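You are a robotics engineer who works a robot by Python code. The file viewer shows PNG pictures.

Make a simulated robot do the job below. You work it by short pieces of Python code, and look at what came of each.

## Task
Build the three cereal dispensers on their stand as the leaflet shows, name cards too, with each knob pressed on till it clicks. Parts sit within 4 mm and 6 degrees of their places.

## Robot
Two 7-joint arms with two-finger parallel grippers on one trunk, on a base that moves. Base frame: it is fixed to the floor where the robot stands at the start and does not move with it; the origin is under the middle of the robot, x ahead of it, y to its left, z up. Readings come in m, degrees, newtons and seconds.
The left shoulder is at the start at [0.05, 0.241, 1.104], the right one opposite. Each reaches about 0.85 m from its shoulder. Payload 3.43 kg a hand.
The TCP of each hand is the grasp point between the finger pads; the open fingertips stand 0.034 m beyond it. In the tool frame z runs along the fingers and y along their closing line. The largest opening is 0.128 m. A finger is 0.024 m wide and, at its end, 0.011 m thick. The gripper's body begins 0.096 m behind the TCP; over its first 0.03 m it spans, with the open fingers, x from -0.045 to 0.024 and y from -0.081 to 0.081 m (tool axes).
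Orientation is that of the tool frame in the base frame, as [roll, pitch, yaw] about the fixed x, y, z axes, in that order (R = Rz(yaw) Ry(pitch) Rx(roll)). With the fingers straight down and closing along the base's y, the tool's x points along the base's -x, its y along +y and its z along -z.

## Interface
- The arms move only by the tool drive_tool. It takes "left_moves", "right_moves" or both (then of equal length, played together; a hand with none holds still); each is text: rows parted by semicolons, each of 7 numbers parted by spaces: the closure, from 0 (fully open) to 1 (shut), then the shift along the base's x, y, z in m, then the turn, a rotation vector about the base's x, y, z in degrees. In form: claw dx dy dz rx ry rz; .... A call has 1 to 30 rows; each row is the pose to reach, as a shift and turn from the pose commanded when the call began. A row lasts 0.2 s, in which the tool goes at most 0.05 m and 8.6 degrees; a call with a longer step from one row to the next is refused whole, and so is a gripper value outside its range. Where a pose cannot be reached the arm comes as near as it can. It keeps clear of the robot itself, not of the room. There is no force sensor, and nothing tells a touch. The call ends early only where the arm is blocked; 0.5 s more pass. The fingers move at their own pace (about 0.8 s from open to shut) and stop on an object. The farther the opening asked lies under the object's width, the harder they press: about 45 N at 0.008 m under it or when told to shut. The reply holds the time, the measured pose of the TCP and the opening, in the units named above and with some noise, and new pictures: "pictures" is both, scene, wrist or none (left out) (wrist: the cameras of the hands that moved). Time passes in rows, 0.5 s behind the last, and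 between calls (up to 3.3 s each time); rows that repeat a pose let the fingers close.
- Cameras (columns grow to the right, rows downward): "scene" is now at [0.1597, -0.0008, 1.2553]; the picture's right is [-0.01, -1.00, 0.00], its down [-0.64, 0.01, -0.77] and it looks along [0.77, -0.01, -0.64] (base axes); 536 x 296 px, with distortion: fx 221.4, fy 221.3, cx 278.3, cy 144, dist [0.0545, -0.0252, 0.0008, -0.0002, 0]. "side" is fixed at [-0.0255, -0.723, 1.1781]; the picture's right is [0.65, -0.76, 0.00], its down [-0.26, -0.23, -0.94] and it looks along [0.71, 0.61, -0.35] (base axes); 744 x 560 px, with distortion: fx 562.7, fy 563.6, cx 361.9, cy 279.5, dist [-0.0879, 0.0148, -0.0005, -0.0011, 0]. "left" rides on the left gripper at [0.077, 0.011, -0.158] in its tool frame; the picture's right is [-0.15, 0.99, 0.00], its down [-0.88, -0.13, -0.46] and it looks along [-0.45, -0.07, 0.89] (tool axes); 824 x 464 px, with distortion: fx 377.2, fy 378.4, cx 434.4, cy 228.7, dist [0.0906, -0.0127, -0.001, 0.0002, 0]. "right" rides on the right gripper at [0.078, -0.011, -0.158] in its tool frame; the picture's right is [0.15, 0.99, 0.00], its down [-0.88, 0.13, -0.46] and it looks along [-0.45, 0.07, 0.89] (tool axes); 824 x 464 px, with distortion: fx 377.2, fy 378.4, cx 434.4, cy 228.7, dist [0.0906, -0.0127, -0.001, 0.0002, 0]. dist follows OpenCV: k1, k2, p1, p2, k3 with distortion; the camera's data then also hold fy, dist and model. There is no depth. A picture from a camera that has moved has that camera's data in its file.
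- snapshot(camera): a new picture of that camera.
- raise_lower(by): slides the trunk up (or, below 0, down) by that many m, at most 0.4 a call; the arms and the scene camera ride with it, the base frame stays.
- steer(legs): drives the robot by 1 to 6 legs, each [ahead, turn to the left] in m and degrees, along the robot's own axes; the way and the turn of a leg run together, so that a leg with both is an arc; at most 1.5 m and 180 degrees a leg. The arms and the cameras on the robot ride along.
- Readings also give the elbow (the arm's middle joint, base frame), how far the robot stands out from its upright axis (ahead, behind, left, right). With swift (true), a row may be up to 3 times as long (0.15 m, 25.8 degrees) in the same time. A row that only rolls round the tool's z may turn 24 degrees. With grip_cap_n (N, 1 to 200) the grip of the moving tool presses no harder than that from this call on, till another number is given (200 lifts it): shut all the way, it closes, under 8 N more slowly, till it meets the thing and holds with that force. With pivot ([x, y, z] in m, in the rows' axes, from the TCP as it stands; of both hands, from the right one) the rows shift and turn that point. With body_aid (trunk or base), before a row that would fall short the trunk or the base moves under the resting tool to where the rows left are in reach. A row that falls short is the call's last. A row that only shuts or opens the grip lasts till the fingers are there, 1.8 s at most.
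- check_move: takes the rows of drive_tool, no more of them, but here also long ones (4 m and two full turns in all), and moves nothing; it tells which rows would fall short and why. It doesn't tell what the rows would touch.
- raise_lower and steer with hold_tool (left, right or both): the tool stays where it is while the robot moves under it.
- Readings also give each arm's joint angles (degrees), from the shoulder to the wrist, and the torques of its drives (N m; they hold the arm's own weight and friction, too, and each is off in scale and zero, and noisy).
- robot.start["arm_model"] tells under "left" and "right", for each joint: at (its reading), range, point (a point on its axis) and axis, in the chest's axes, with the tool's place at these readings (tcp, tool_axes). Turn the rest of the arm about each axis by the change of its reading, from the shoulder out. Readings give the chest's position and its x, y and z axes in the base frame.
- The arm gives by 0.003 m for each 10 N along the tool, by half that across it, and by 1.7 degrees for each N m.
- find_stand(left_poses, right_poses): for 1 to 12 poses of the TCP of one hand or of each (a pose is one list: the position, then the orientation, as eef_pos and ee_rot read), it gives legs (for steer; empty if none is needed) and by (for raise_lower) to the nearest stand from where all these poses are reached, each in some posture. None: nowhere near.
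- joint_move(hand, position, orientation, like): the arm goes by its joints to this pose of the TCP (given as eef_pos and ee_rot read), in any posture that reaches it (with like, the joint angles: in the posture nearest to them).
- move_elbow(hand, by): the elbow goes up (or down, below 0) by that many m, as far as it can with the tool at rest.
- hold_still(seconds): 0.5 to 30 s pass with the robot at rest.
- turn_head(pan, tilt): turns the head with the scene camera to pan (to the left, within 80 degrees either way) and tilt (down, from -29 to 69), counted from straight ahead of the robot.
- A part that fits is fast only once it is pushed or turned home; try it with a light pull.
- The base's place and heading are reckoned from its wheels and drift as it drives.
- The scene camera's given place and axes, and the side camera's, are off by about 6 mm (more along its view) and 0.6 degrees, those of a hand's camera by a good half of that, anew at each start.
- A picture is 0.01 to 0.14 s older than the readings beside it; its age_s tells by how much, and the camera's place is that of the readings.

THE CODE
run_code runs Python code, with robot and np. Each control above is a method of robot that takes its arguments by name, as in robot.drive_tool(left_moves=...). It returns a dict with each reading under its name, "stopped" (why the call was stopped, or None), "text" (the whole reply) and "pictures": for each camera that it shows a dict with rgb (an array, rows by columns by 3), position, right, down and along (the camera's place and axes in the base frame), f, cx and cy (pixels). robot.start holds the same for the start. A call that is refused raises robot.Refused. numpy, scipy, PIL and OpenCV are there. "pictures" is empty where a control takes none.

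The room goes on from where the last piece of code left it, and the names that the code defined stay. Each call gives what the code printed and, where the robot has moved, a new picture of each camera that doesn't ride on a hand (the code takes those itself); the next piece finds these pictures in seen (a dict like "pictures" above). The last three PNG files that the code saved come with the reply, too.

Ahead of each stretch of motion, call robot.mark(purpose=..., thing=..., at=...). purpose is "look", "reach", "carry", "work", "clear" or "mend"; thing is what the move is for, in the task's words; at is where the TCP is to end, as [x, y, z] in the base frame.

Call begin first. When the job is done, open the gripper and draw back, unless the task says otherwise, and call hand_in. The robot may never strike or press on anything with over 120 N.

Request:
begin()

```text
The code runs in /workdir/runs/start0.
clock: 0.0
left_eef_pos: [0.4153, 0.1471, 1.0789]
left_ee_rot: [180.0, 0.1, -179.9]
left_grip_width: 0.1279
left_joint angles: [114.0, 34.9, -81.9, 97.4, -66.6, 108.2, -112.1]
left_joint torques: [11.26, -1.44, 5.43, -2.8, 0.27, -0.11, 0.01]
left_elbow: [0.293, 0.4031, 1.213]
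right_eef_pos: [0.3841, -0.2771, 1.1021]
right_ee_rot: [180.0, 0.0, 179.8]
right_grip_width: 0.1278
right_joint angles: [-20.3, 134.3, 42.8, 103.4, -46.8, 92.5, -141.0]
right_joint torques: [8.19, 5.57, 4.89, -3.9, 0.01, -0.03, -0.1]
right_elbow: [0.1409, -0.4539, 1.309]
trunk travel left (down, up): [-0.275, 0.126]
robot x, y, heading: [0.0011, 0.0023, -0.0]
stands out: [0.46, 0.28, 0.466, 0.528]
chest position: [-0.0001, -0.0002, 1.1028]
chest axes: [[1.0, 0.0, 0.0], [0.0, 1.0, 0.0], [0.0, 0.0, 1.0]]
head pan, tilt: [-0.5, 39.8]
at 0 s; pictures: scene, side
```

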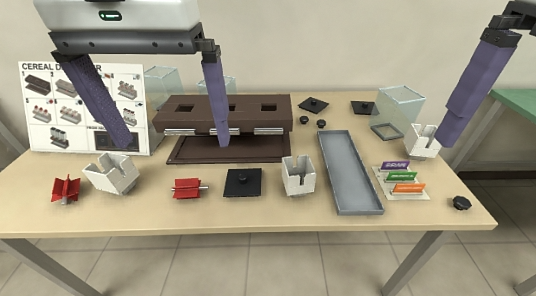

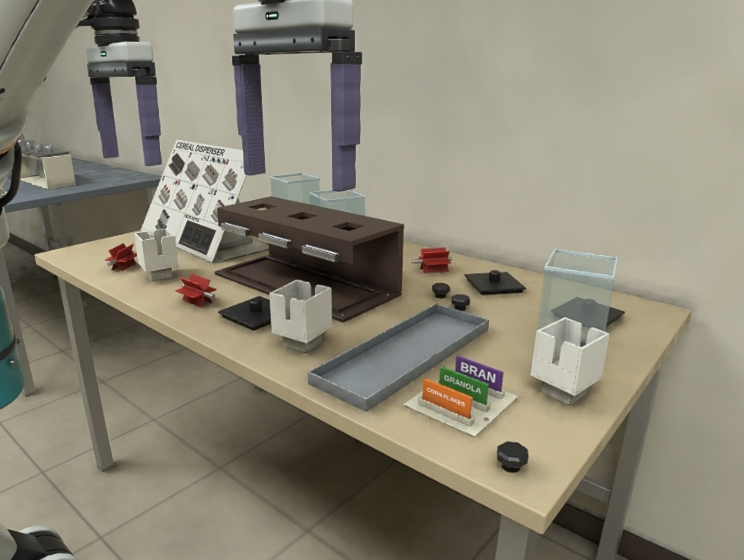

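```python
from PIL import Image
import cv2, json
print(robot.start.keys())
print(robot.start['arm_model'])
P={}
for c in ['scene','side','left','right']:
    r=robot.snapshot(camera=c)
    p=r['pictures'][c]; P[c]=p
    print(c,{k:v for k,v in p.items() if k!='rgb'})
    Image.fromarray(p['rgb']).save(f'{c}0.png')
Image.fromarray(P['scene']['rgb']).resize((536*3,296*3),Image.LANCZOS).save('scene0b.png')
Image.fromarray(P['left']['rgb']).save('left0.png')
Image.fromarray(P['right']['rgb']).save('right0.png')
```

```text
dict_keys(['stopped', 'text', 'clock', 'left_eef_pos', 'left_ee_rot', 'left_grip_width', 'left_joint angles', 'left_joint torques', 'left_elbow', 'right_eef_pos', 'right_ee_rot', 'right_grip_width', 'right_joint angles', 'right_joint torques', 'right_elbow', 'trunk travel left (down, up)', 'robot x, y, heading', 'stands out', 'chest position', 'chest axes', 'head pan, tilt', 'pictures', 'arm_model'])
{'left': {'at': [114.02, 34.88, -81.92, 97.45, -66.61, 108.19, -112.1], 'range': [[-66.0, 170.0], [-23.0, 147.0], [-147.0, 147.0], [2.0, 144.0], [-164.0, 164.0], [-115.0, 115.0], [-172.0, 172.0]], 'point': [[0.05, 0.1768, 0.0], [0.05, 0.2412, 0.0], [0.1197, 0.2943, 0.0311], [0.2915, 0.4022, 0.1107], [0.342, 0.327, 0.1483], [0.4152, 0.1476, 0.212], [0.4152, 0.1475, 0.157]], 'axis': [[0.0, -1.0, 0.0], [-0.4071, 0.0, 0.9134], [-0.7493, -0.5718, -0.334], [0.4765, -0.1154, -0.8716], [-0.3589, 0.8795, -0.3126], [0.9258, 0.378, 0.0006], [-0.0007, 0.0003, 1.0]], 'slides': [False, False, False, False, False, False, False], 'tcp': [0.4154, 0.1475, -0.024], 'tool_axes': [[-1.0, -0.0019, -0.0007], [-0.0019, 1.0, -0.0003], [0.0007, -0.0003, -1.0]]}, 'right': {'at': [-20.3, 134.28, 42.79, 103.41, -46.85, 92.51, -141.03], 'range': [[-66.0, 170.0], [-23.0, 147.0], [-147.0, 147.0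], [2.0, 144.0], [-164.0, 164.0], [-115.0, 115.0], [-172.0, 172.0]], 'point': [[0.05, -0.1767, 0.0], [0.05, -0.2411, 0.0], [0.0725, -0.3077, 0.0609], [0.1422, -0.4536, 0.207], [0.2255, -0.4051, 0.2249], [0.3842, -0.2771, 0.234], [0.3842, -0.2772, 0.179]], 'axis': [[0.0, -1.0, 0.0], [-0.9379, 0.0, 0.3469], [0.2422, -0.716, 0.6548], [-0.4549, 0.5123, 0.7284], [0.7775, 0.6273, 0.0443], [-0.6279, 0.7783, -0.0005], [0.0007, -0.0001, -1.0]], 'slides': [False, False, False, False, False, False, False], 'tcp': [0.3843, -0.2772, -0.002], 'tool_axes': [[-1.0, 0.0012, -0.0007], [0.0012, 1.0, -0.0001], [0.0007, -0.0001, -1.0]]}}
scene {'position': array([ 1.5970e-01, -8.0000e-04,  1.2553e+00]), 'right': array([-0.0088, -1.    ,  0.    ]), 'down': array([-0.6398,  0.0056, -0.7685]), 'along': array([ 0.7685, -0.0068, -0.6398]), 'f': 221.4, 'cx': 278.3, 'cy': 144.0, 'fy': 221.3, 'dist': array([ 0.0545, -0.0252,  0.0008, -0.0002,  0.    ]), 'model': 'radial', 'age_s': 0.118}
side {'position': array([-0.0255, -0.723 ,  1.1781]), 'right': array([ 0.6523, -0.758 ,  0.    ]), 'down': array([-0.2634, -0.2266, -0.9377]), 'along': array([ 0.7107,  0.6117, -0.3475]), 'f': 562.7, 'cx': 361.9, 'cy': 279.5, 'fy': 563.6, 'dist': array([-0.0879,  0.0148, -0.0005, -0.0011,  0.    ]), 'model': 'radial', 'age_s': 0.127}
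left {'position': array([0.337 , 0.1584, 1.2372]), 'right': array([ 0.145 ,  0.9894, -0.    ]), 'down': array([ 0.8807, -0.1291,  0.4556]), 'along': array([ 0.4508, -0.0661, -0.8902]), 'f': 377.2, 'cx': 434.4, 'cy': 228.7, 'fy': 378.4, 'dist': array([ 0.0906, -0.0127, -0.001 ,  0.0002,  0.    ]), 'model': 'radial', 'age_s': 0.134}
right {'position': array([ 0.3067, -0.2884,  1.26  ]), 'right': array([-1.447e-01,  9.895e-01,  6.000e-04]), 'down': array([0.881 , 0.1286, 0.4553]), 'along': array([ 0.4505,  0.0663, -0.8903]), 'f': 377.2, 'cx': 434.4, 'cy': 228.7, 'fy': 378.4, 'dist': array([ 0.0906, -0.0127, -0.001 ,  0.0002,  0.    ]), 'model': 'radial', 'age_s': 0.134}
at 0 s; pictures: scene0b.png, left0.png, right0.png
```

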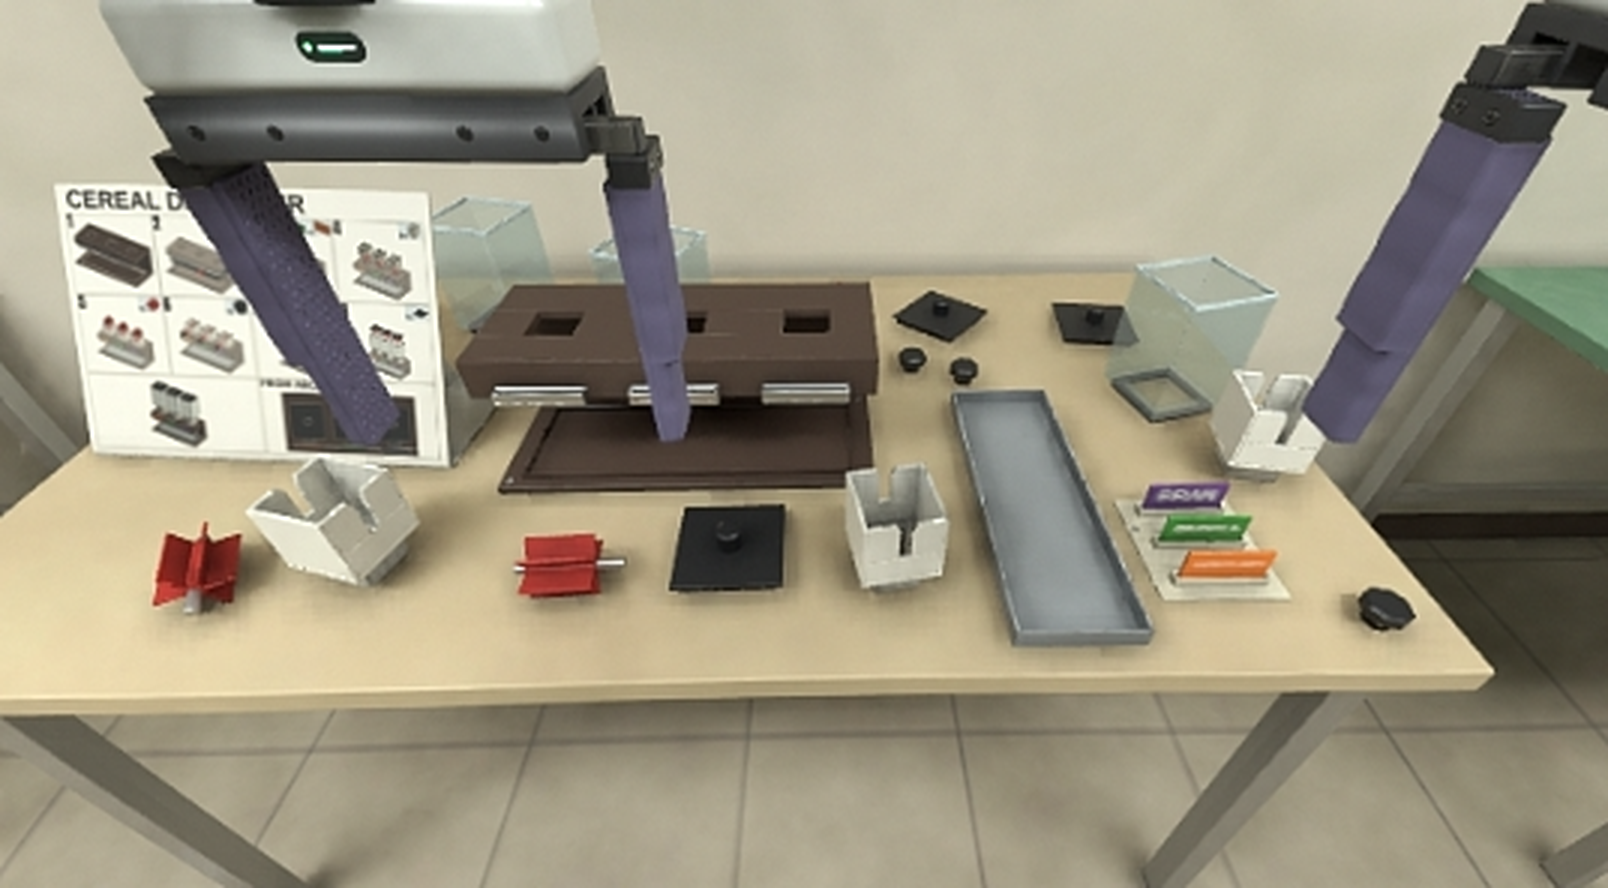

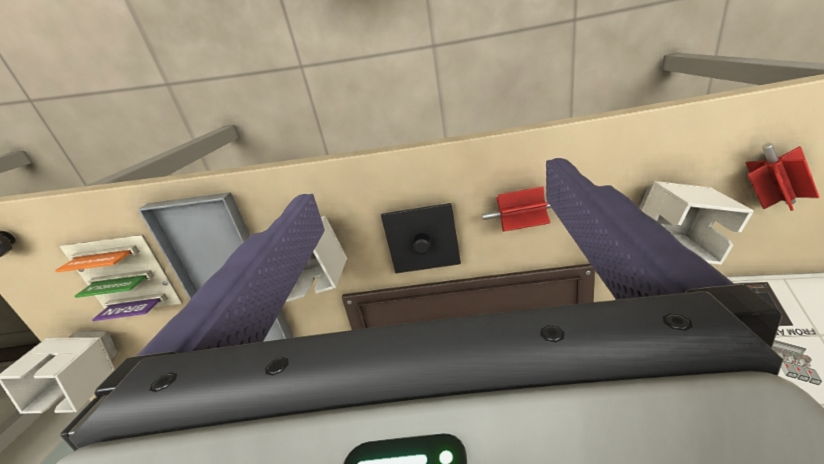

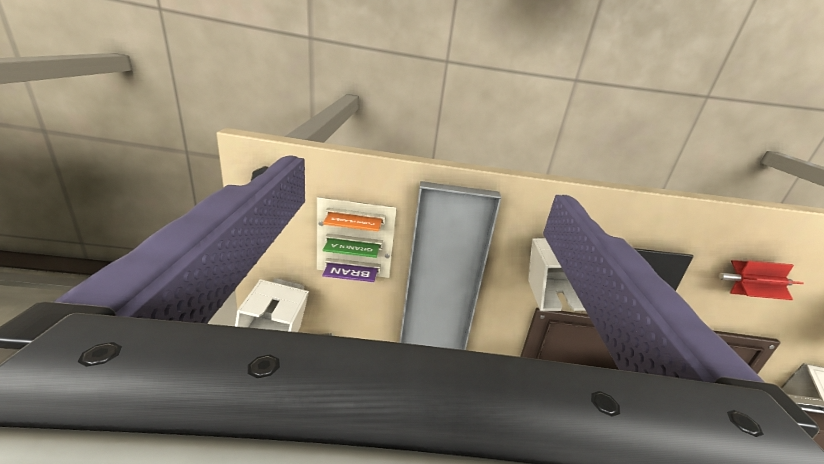

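```python
from scipy.spatial.transform import Rotation as Rot
def K(p): return np.array([[p['f'],0,p['cx']],[0,p.get('fy',p['f']),p['cy']],[0,0,1.]])
def Rc(p): return np.array([p['right'],p['down'],p['along']],float)
def ray(p,u,v):
    n=cv2.undistortPointsIter(np.array([[[u,v]]],float),K(p),np.array(p['dist'],float),None,None,(3,50,1e-10))[0,0]
    d=Rc(p).T@np.array([n[0],n[1],1.]); return np.array(p['position'],float),d/np.linalg.norm(d)
def hit(p,u,v,z):
    o,d=ray(p,u,v); return o+d*(z-o[2])/d[2]
def hitp(p,u,v,p0,n):
    o,d=ray(p,u,v); n=np.array(n,float); return o+d*((np.array(p0)-o)@n)/(d@n)
def proj(p,X):
    X=np.atleast_2d(np.array(X,float)); c=(X-np.array(p['position']))@Rc(p).T
    uv,_=cv2.projectPoints(c,np.zeros(3),np.zeros(3),K(p),np.array(p['dist'],float)); return uv[:,0,:]
def tri(obs):
    A=np.zeros((3,3));b=np.zeros(3)
    for p,u,v in obs:
        o,d=ray(p,u,v);M=np.eye(3)-np.outer(d,d);A+=M;b+=M@o
    X=np.linalg.solve(A,b)
    return X,[np.round(proj(p,X)[0]-[u,v],1) for p,u,v in obs]
from PIL import ImageDraw
def crop(p,box,s,name,grid=True,pts=None,lines=None,gain=1.0,rot=False,step=None):
    x0,y0,x1,y1=box
    a=p['rgb']
    if gain!=1.0: a=(255*(a/255.)**(1/gain)).astype(np.uint8)
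    im=Image.fromarray(a).crop(box).resize((int((x1-x0)*s),int((y1-y0)*s)),Image.BICUBIC)
    d=ImageDraw.Draw(im)
    f=lambda u,v:((u-x0+.5)*s,(v-y0+.5)*s)
    if grid:
        st=step or (10 if s>=5 else 20 if s>=2.5 else 50)
        for x in range((x0//st+1)*st,x1,st):
            X=f(x,0)[0]; d.line([(X,0),(X,8)],fill=(255,0,0)); d.text((X+2,8),str(x),fill=(255,0,0))
            for y in range((y0//st+1)*st,y1,st):
                Y=f(0,y)[1]; d.line([(X-2,Y),(X+2,Y)],fill=(0,255,255)); d.line([(X,Y-2),(X,Y+2)],fill=(0,255,255))
        for y in range((y0//st+1)*st,y1,st):
            Y=f(0,y)[1]; d.line([(0,Y),(8,Y)],fill=(255,0,0)); d.text((10,Y-5),str(y),fill=(255,0,0))
    if pts is not None:
        for u,v in proj(p,pts):
            X,Y=f(u,v); d.ellipse([X-3,Y-3,X+3,Y+3],outline=(255,0,255))
    if lines is not None:
        for L in lines:
            L=np.array(L,float)
            Q=np.concatenate([np.linspace(L[i],L[i+1],8) for i in range(len(L)-1)])
            d.line([f(u,v) for u,v in proj(p,Q)],fill=(255,0,255),width=1)
    if rot: im=im.rotate(180)
    im.save(name)
np.set_printoptions(precision=4,suppress=True,linewidth=150)
crop(P['side'],(90,130,290,320),6,'a.png')
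crop(P['side'],(200,160,460,380),5,'b.png')
crop(P['side'],(390,230,650,490),4.5,'c.png')
```

```text
at 0 s; pictures: a.png, b.png, c.png
```

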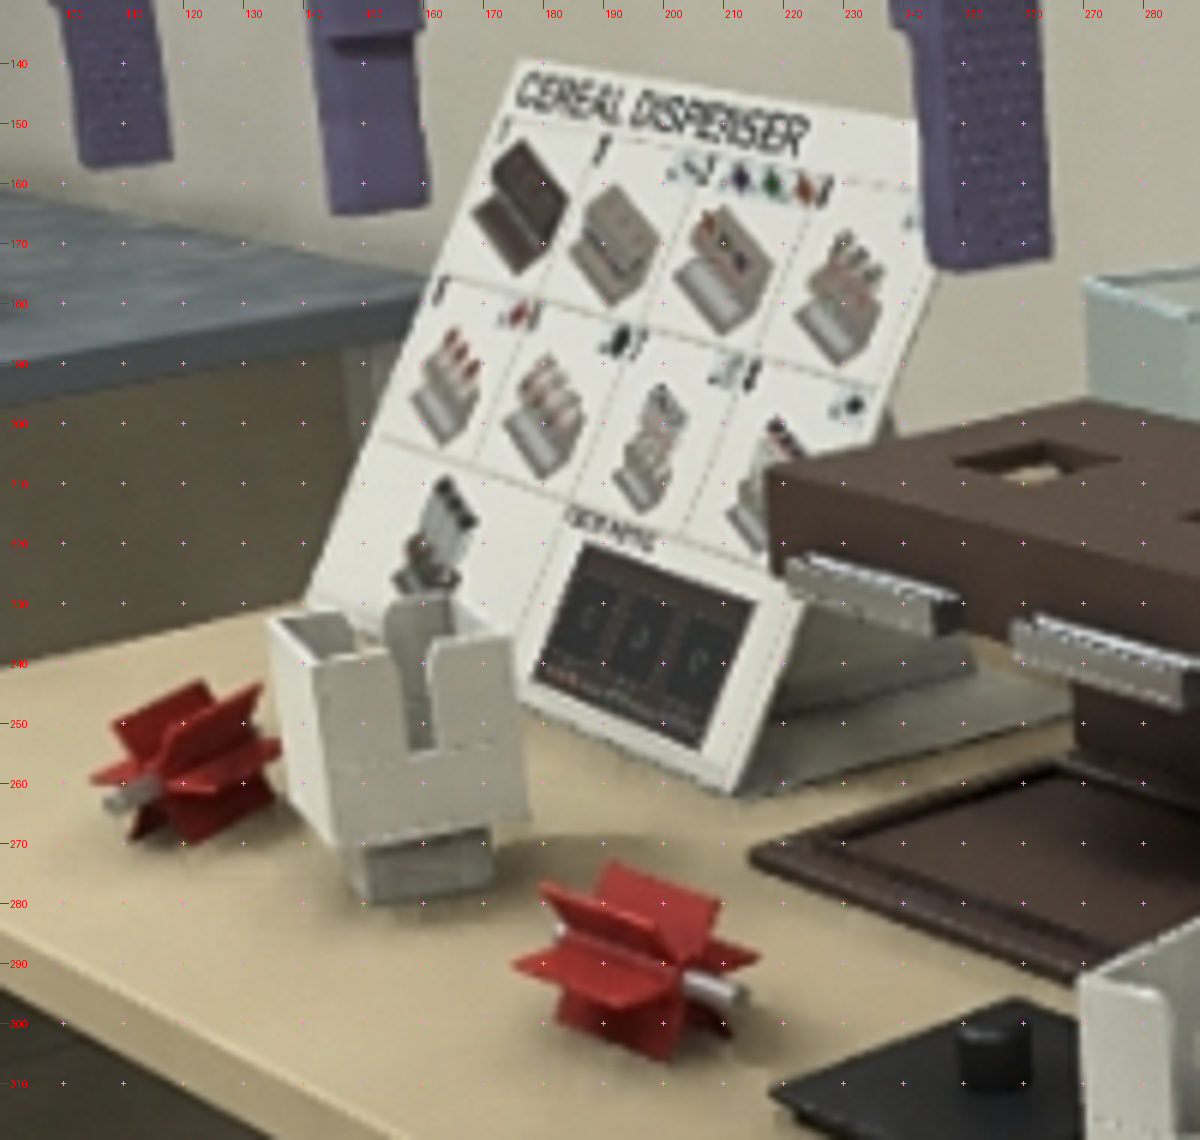

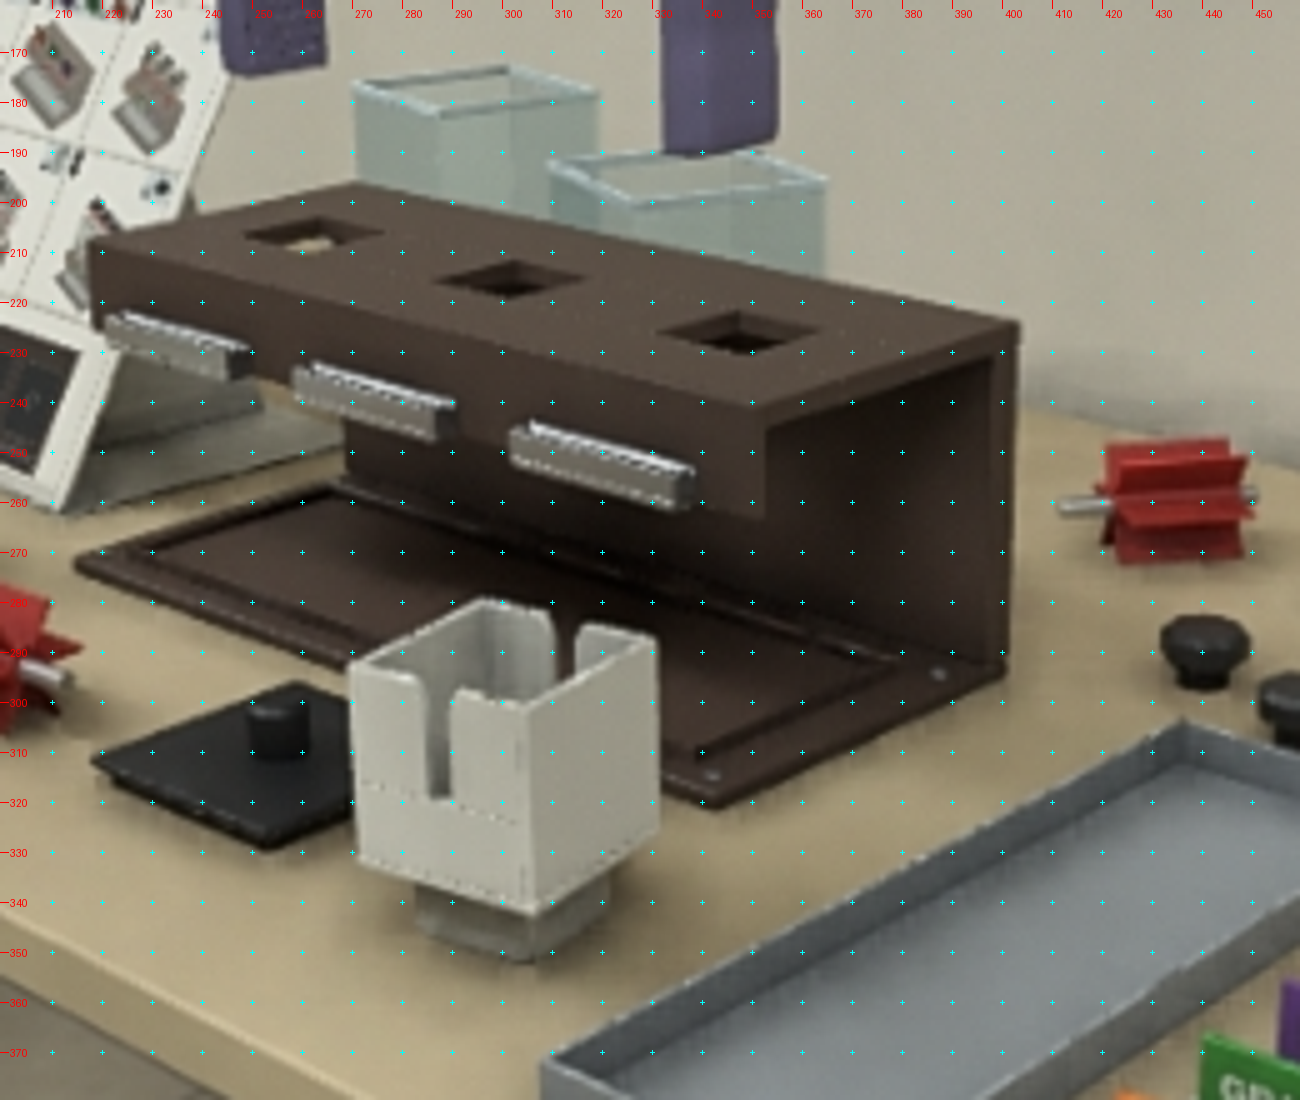

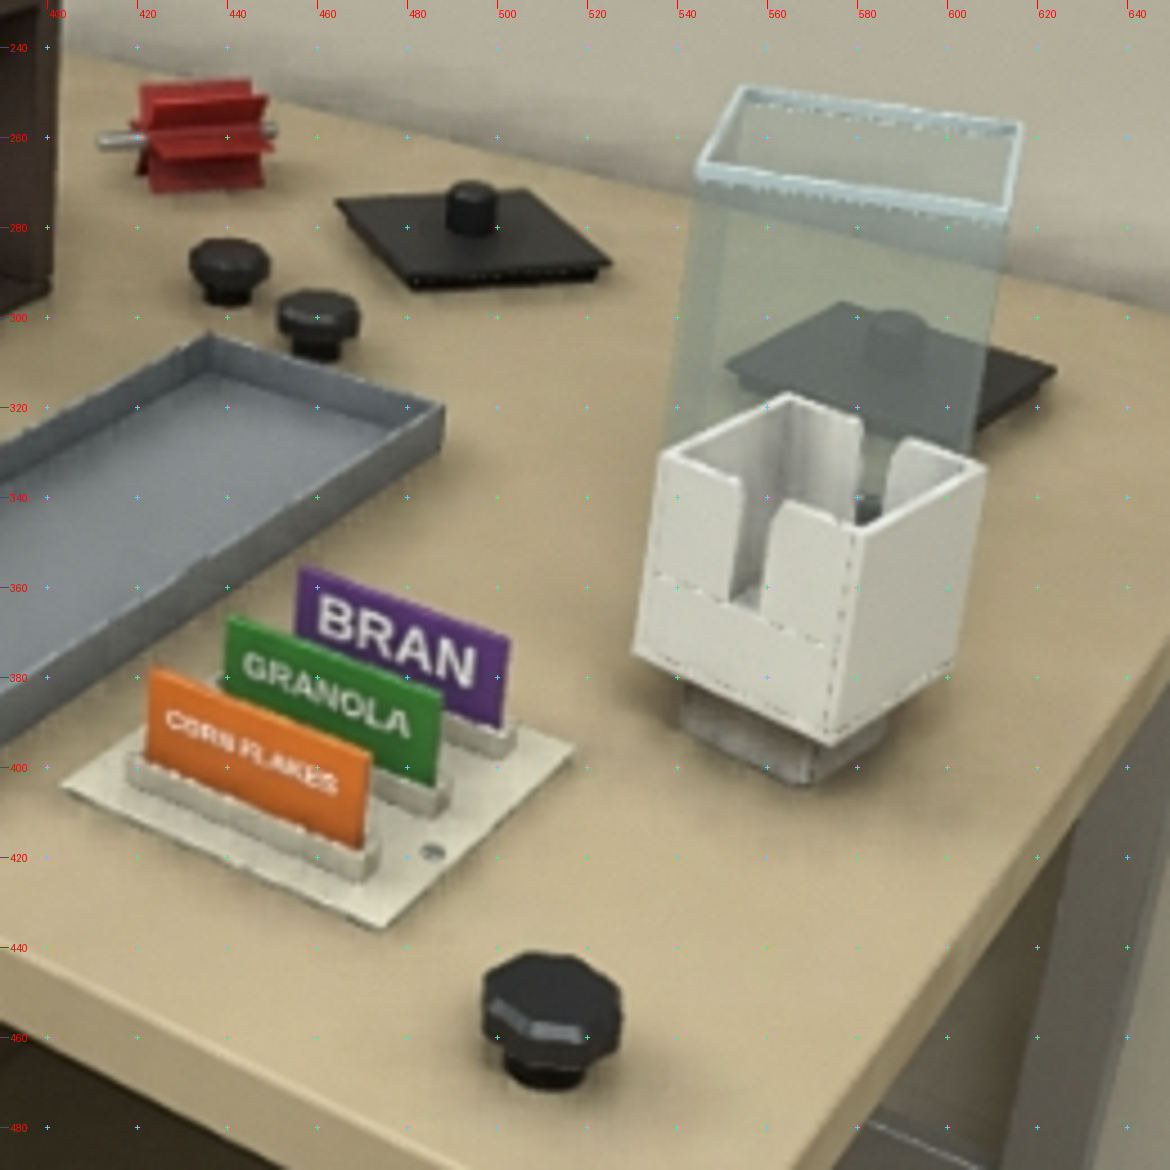

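```python
crop(P['scene'],(10,50,200,220),7,'a.png')
crop(P['scene'],(140,60,340,220),7,'b.png')
crop(P['scene'],(290,70,500,235),7,'c.png')
```

```text
at 0 s; pictures: a.png, b.png, c.png
```

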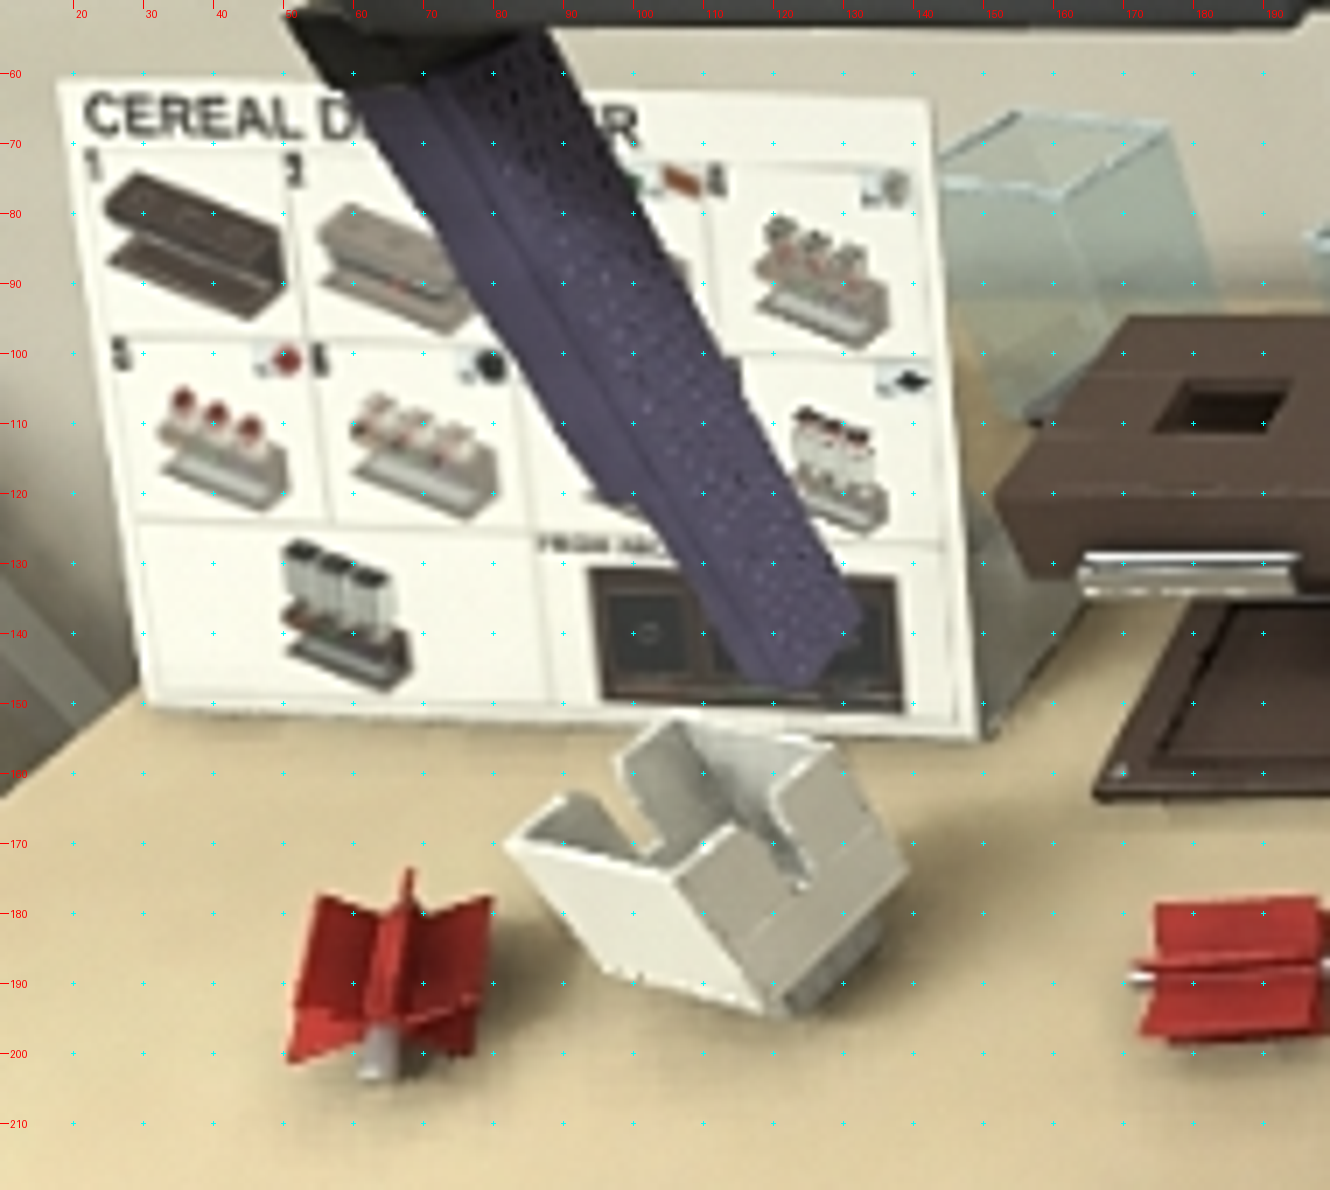

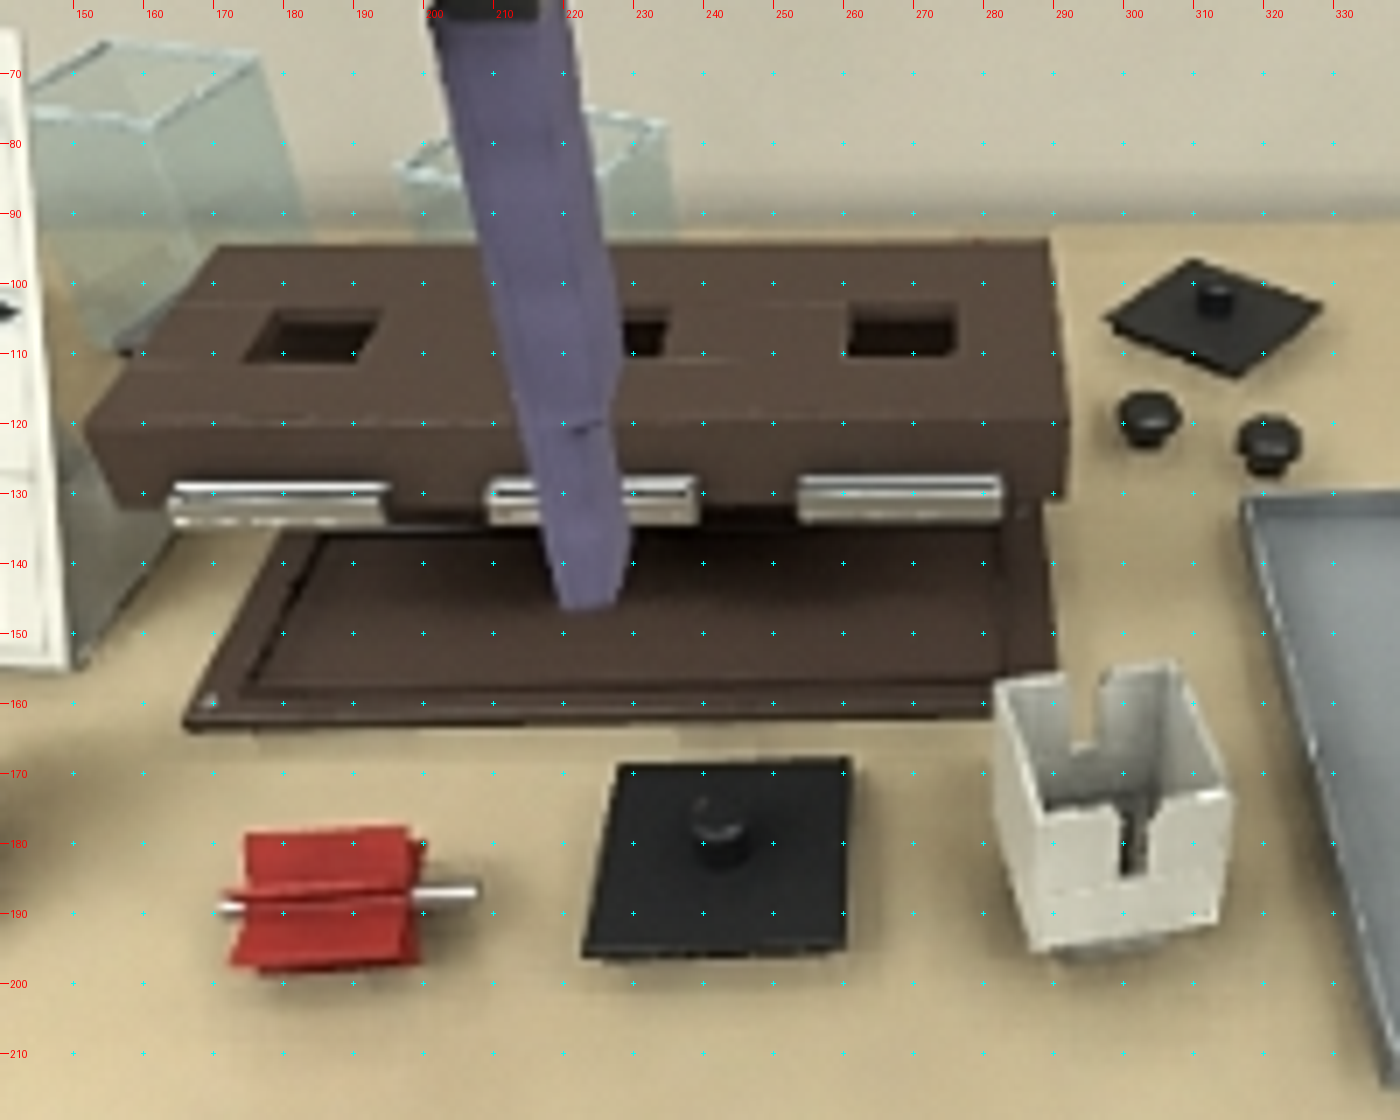

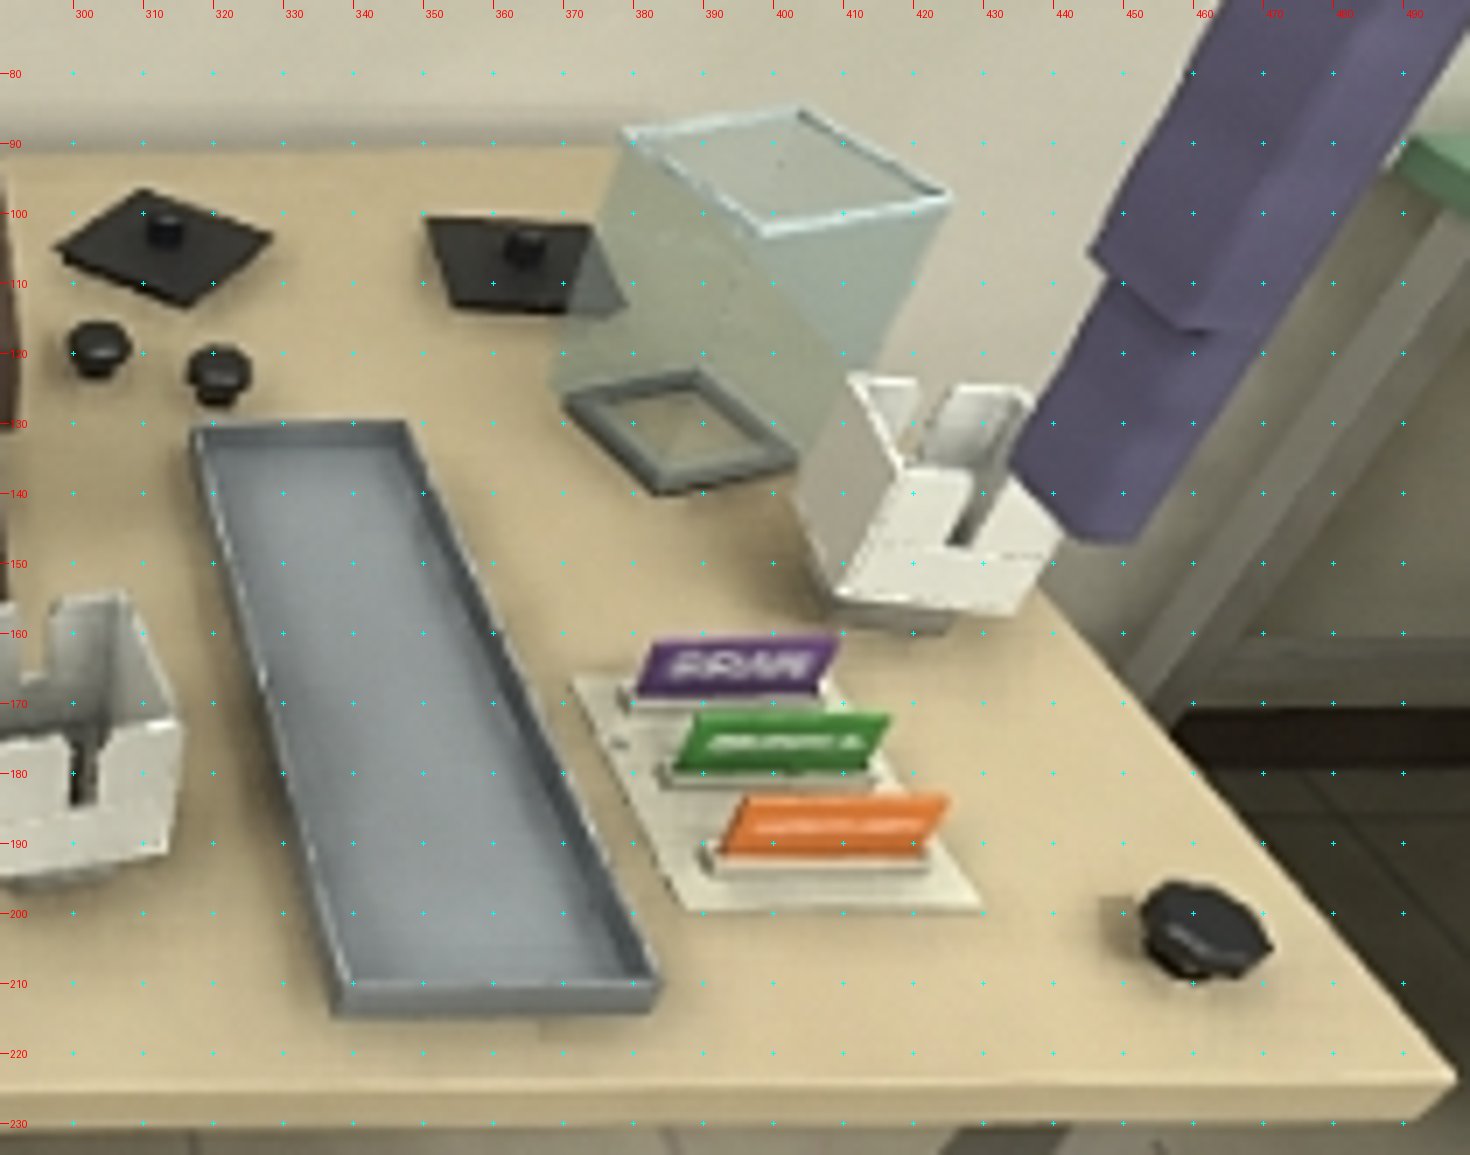

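```python
crop(P['right'],(205,110,515,360),4.5,'a.png')
crop(P['left'],(330,130,824,340),3,'b.png')
crop(P['left'],(0,170,360,430),4,'c.png')
```

```text
at 0 s; pictures: a.png, b.png, c.png
```

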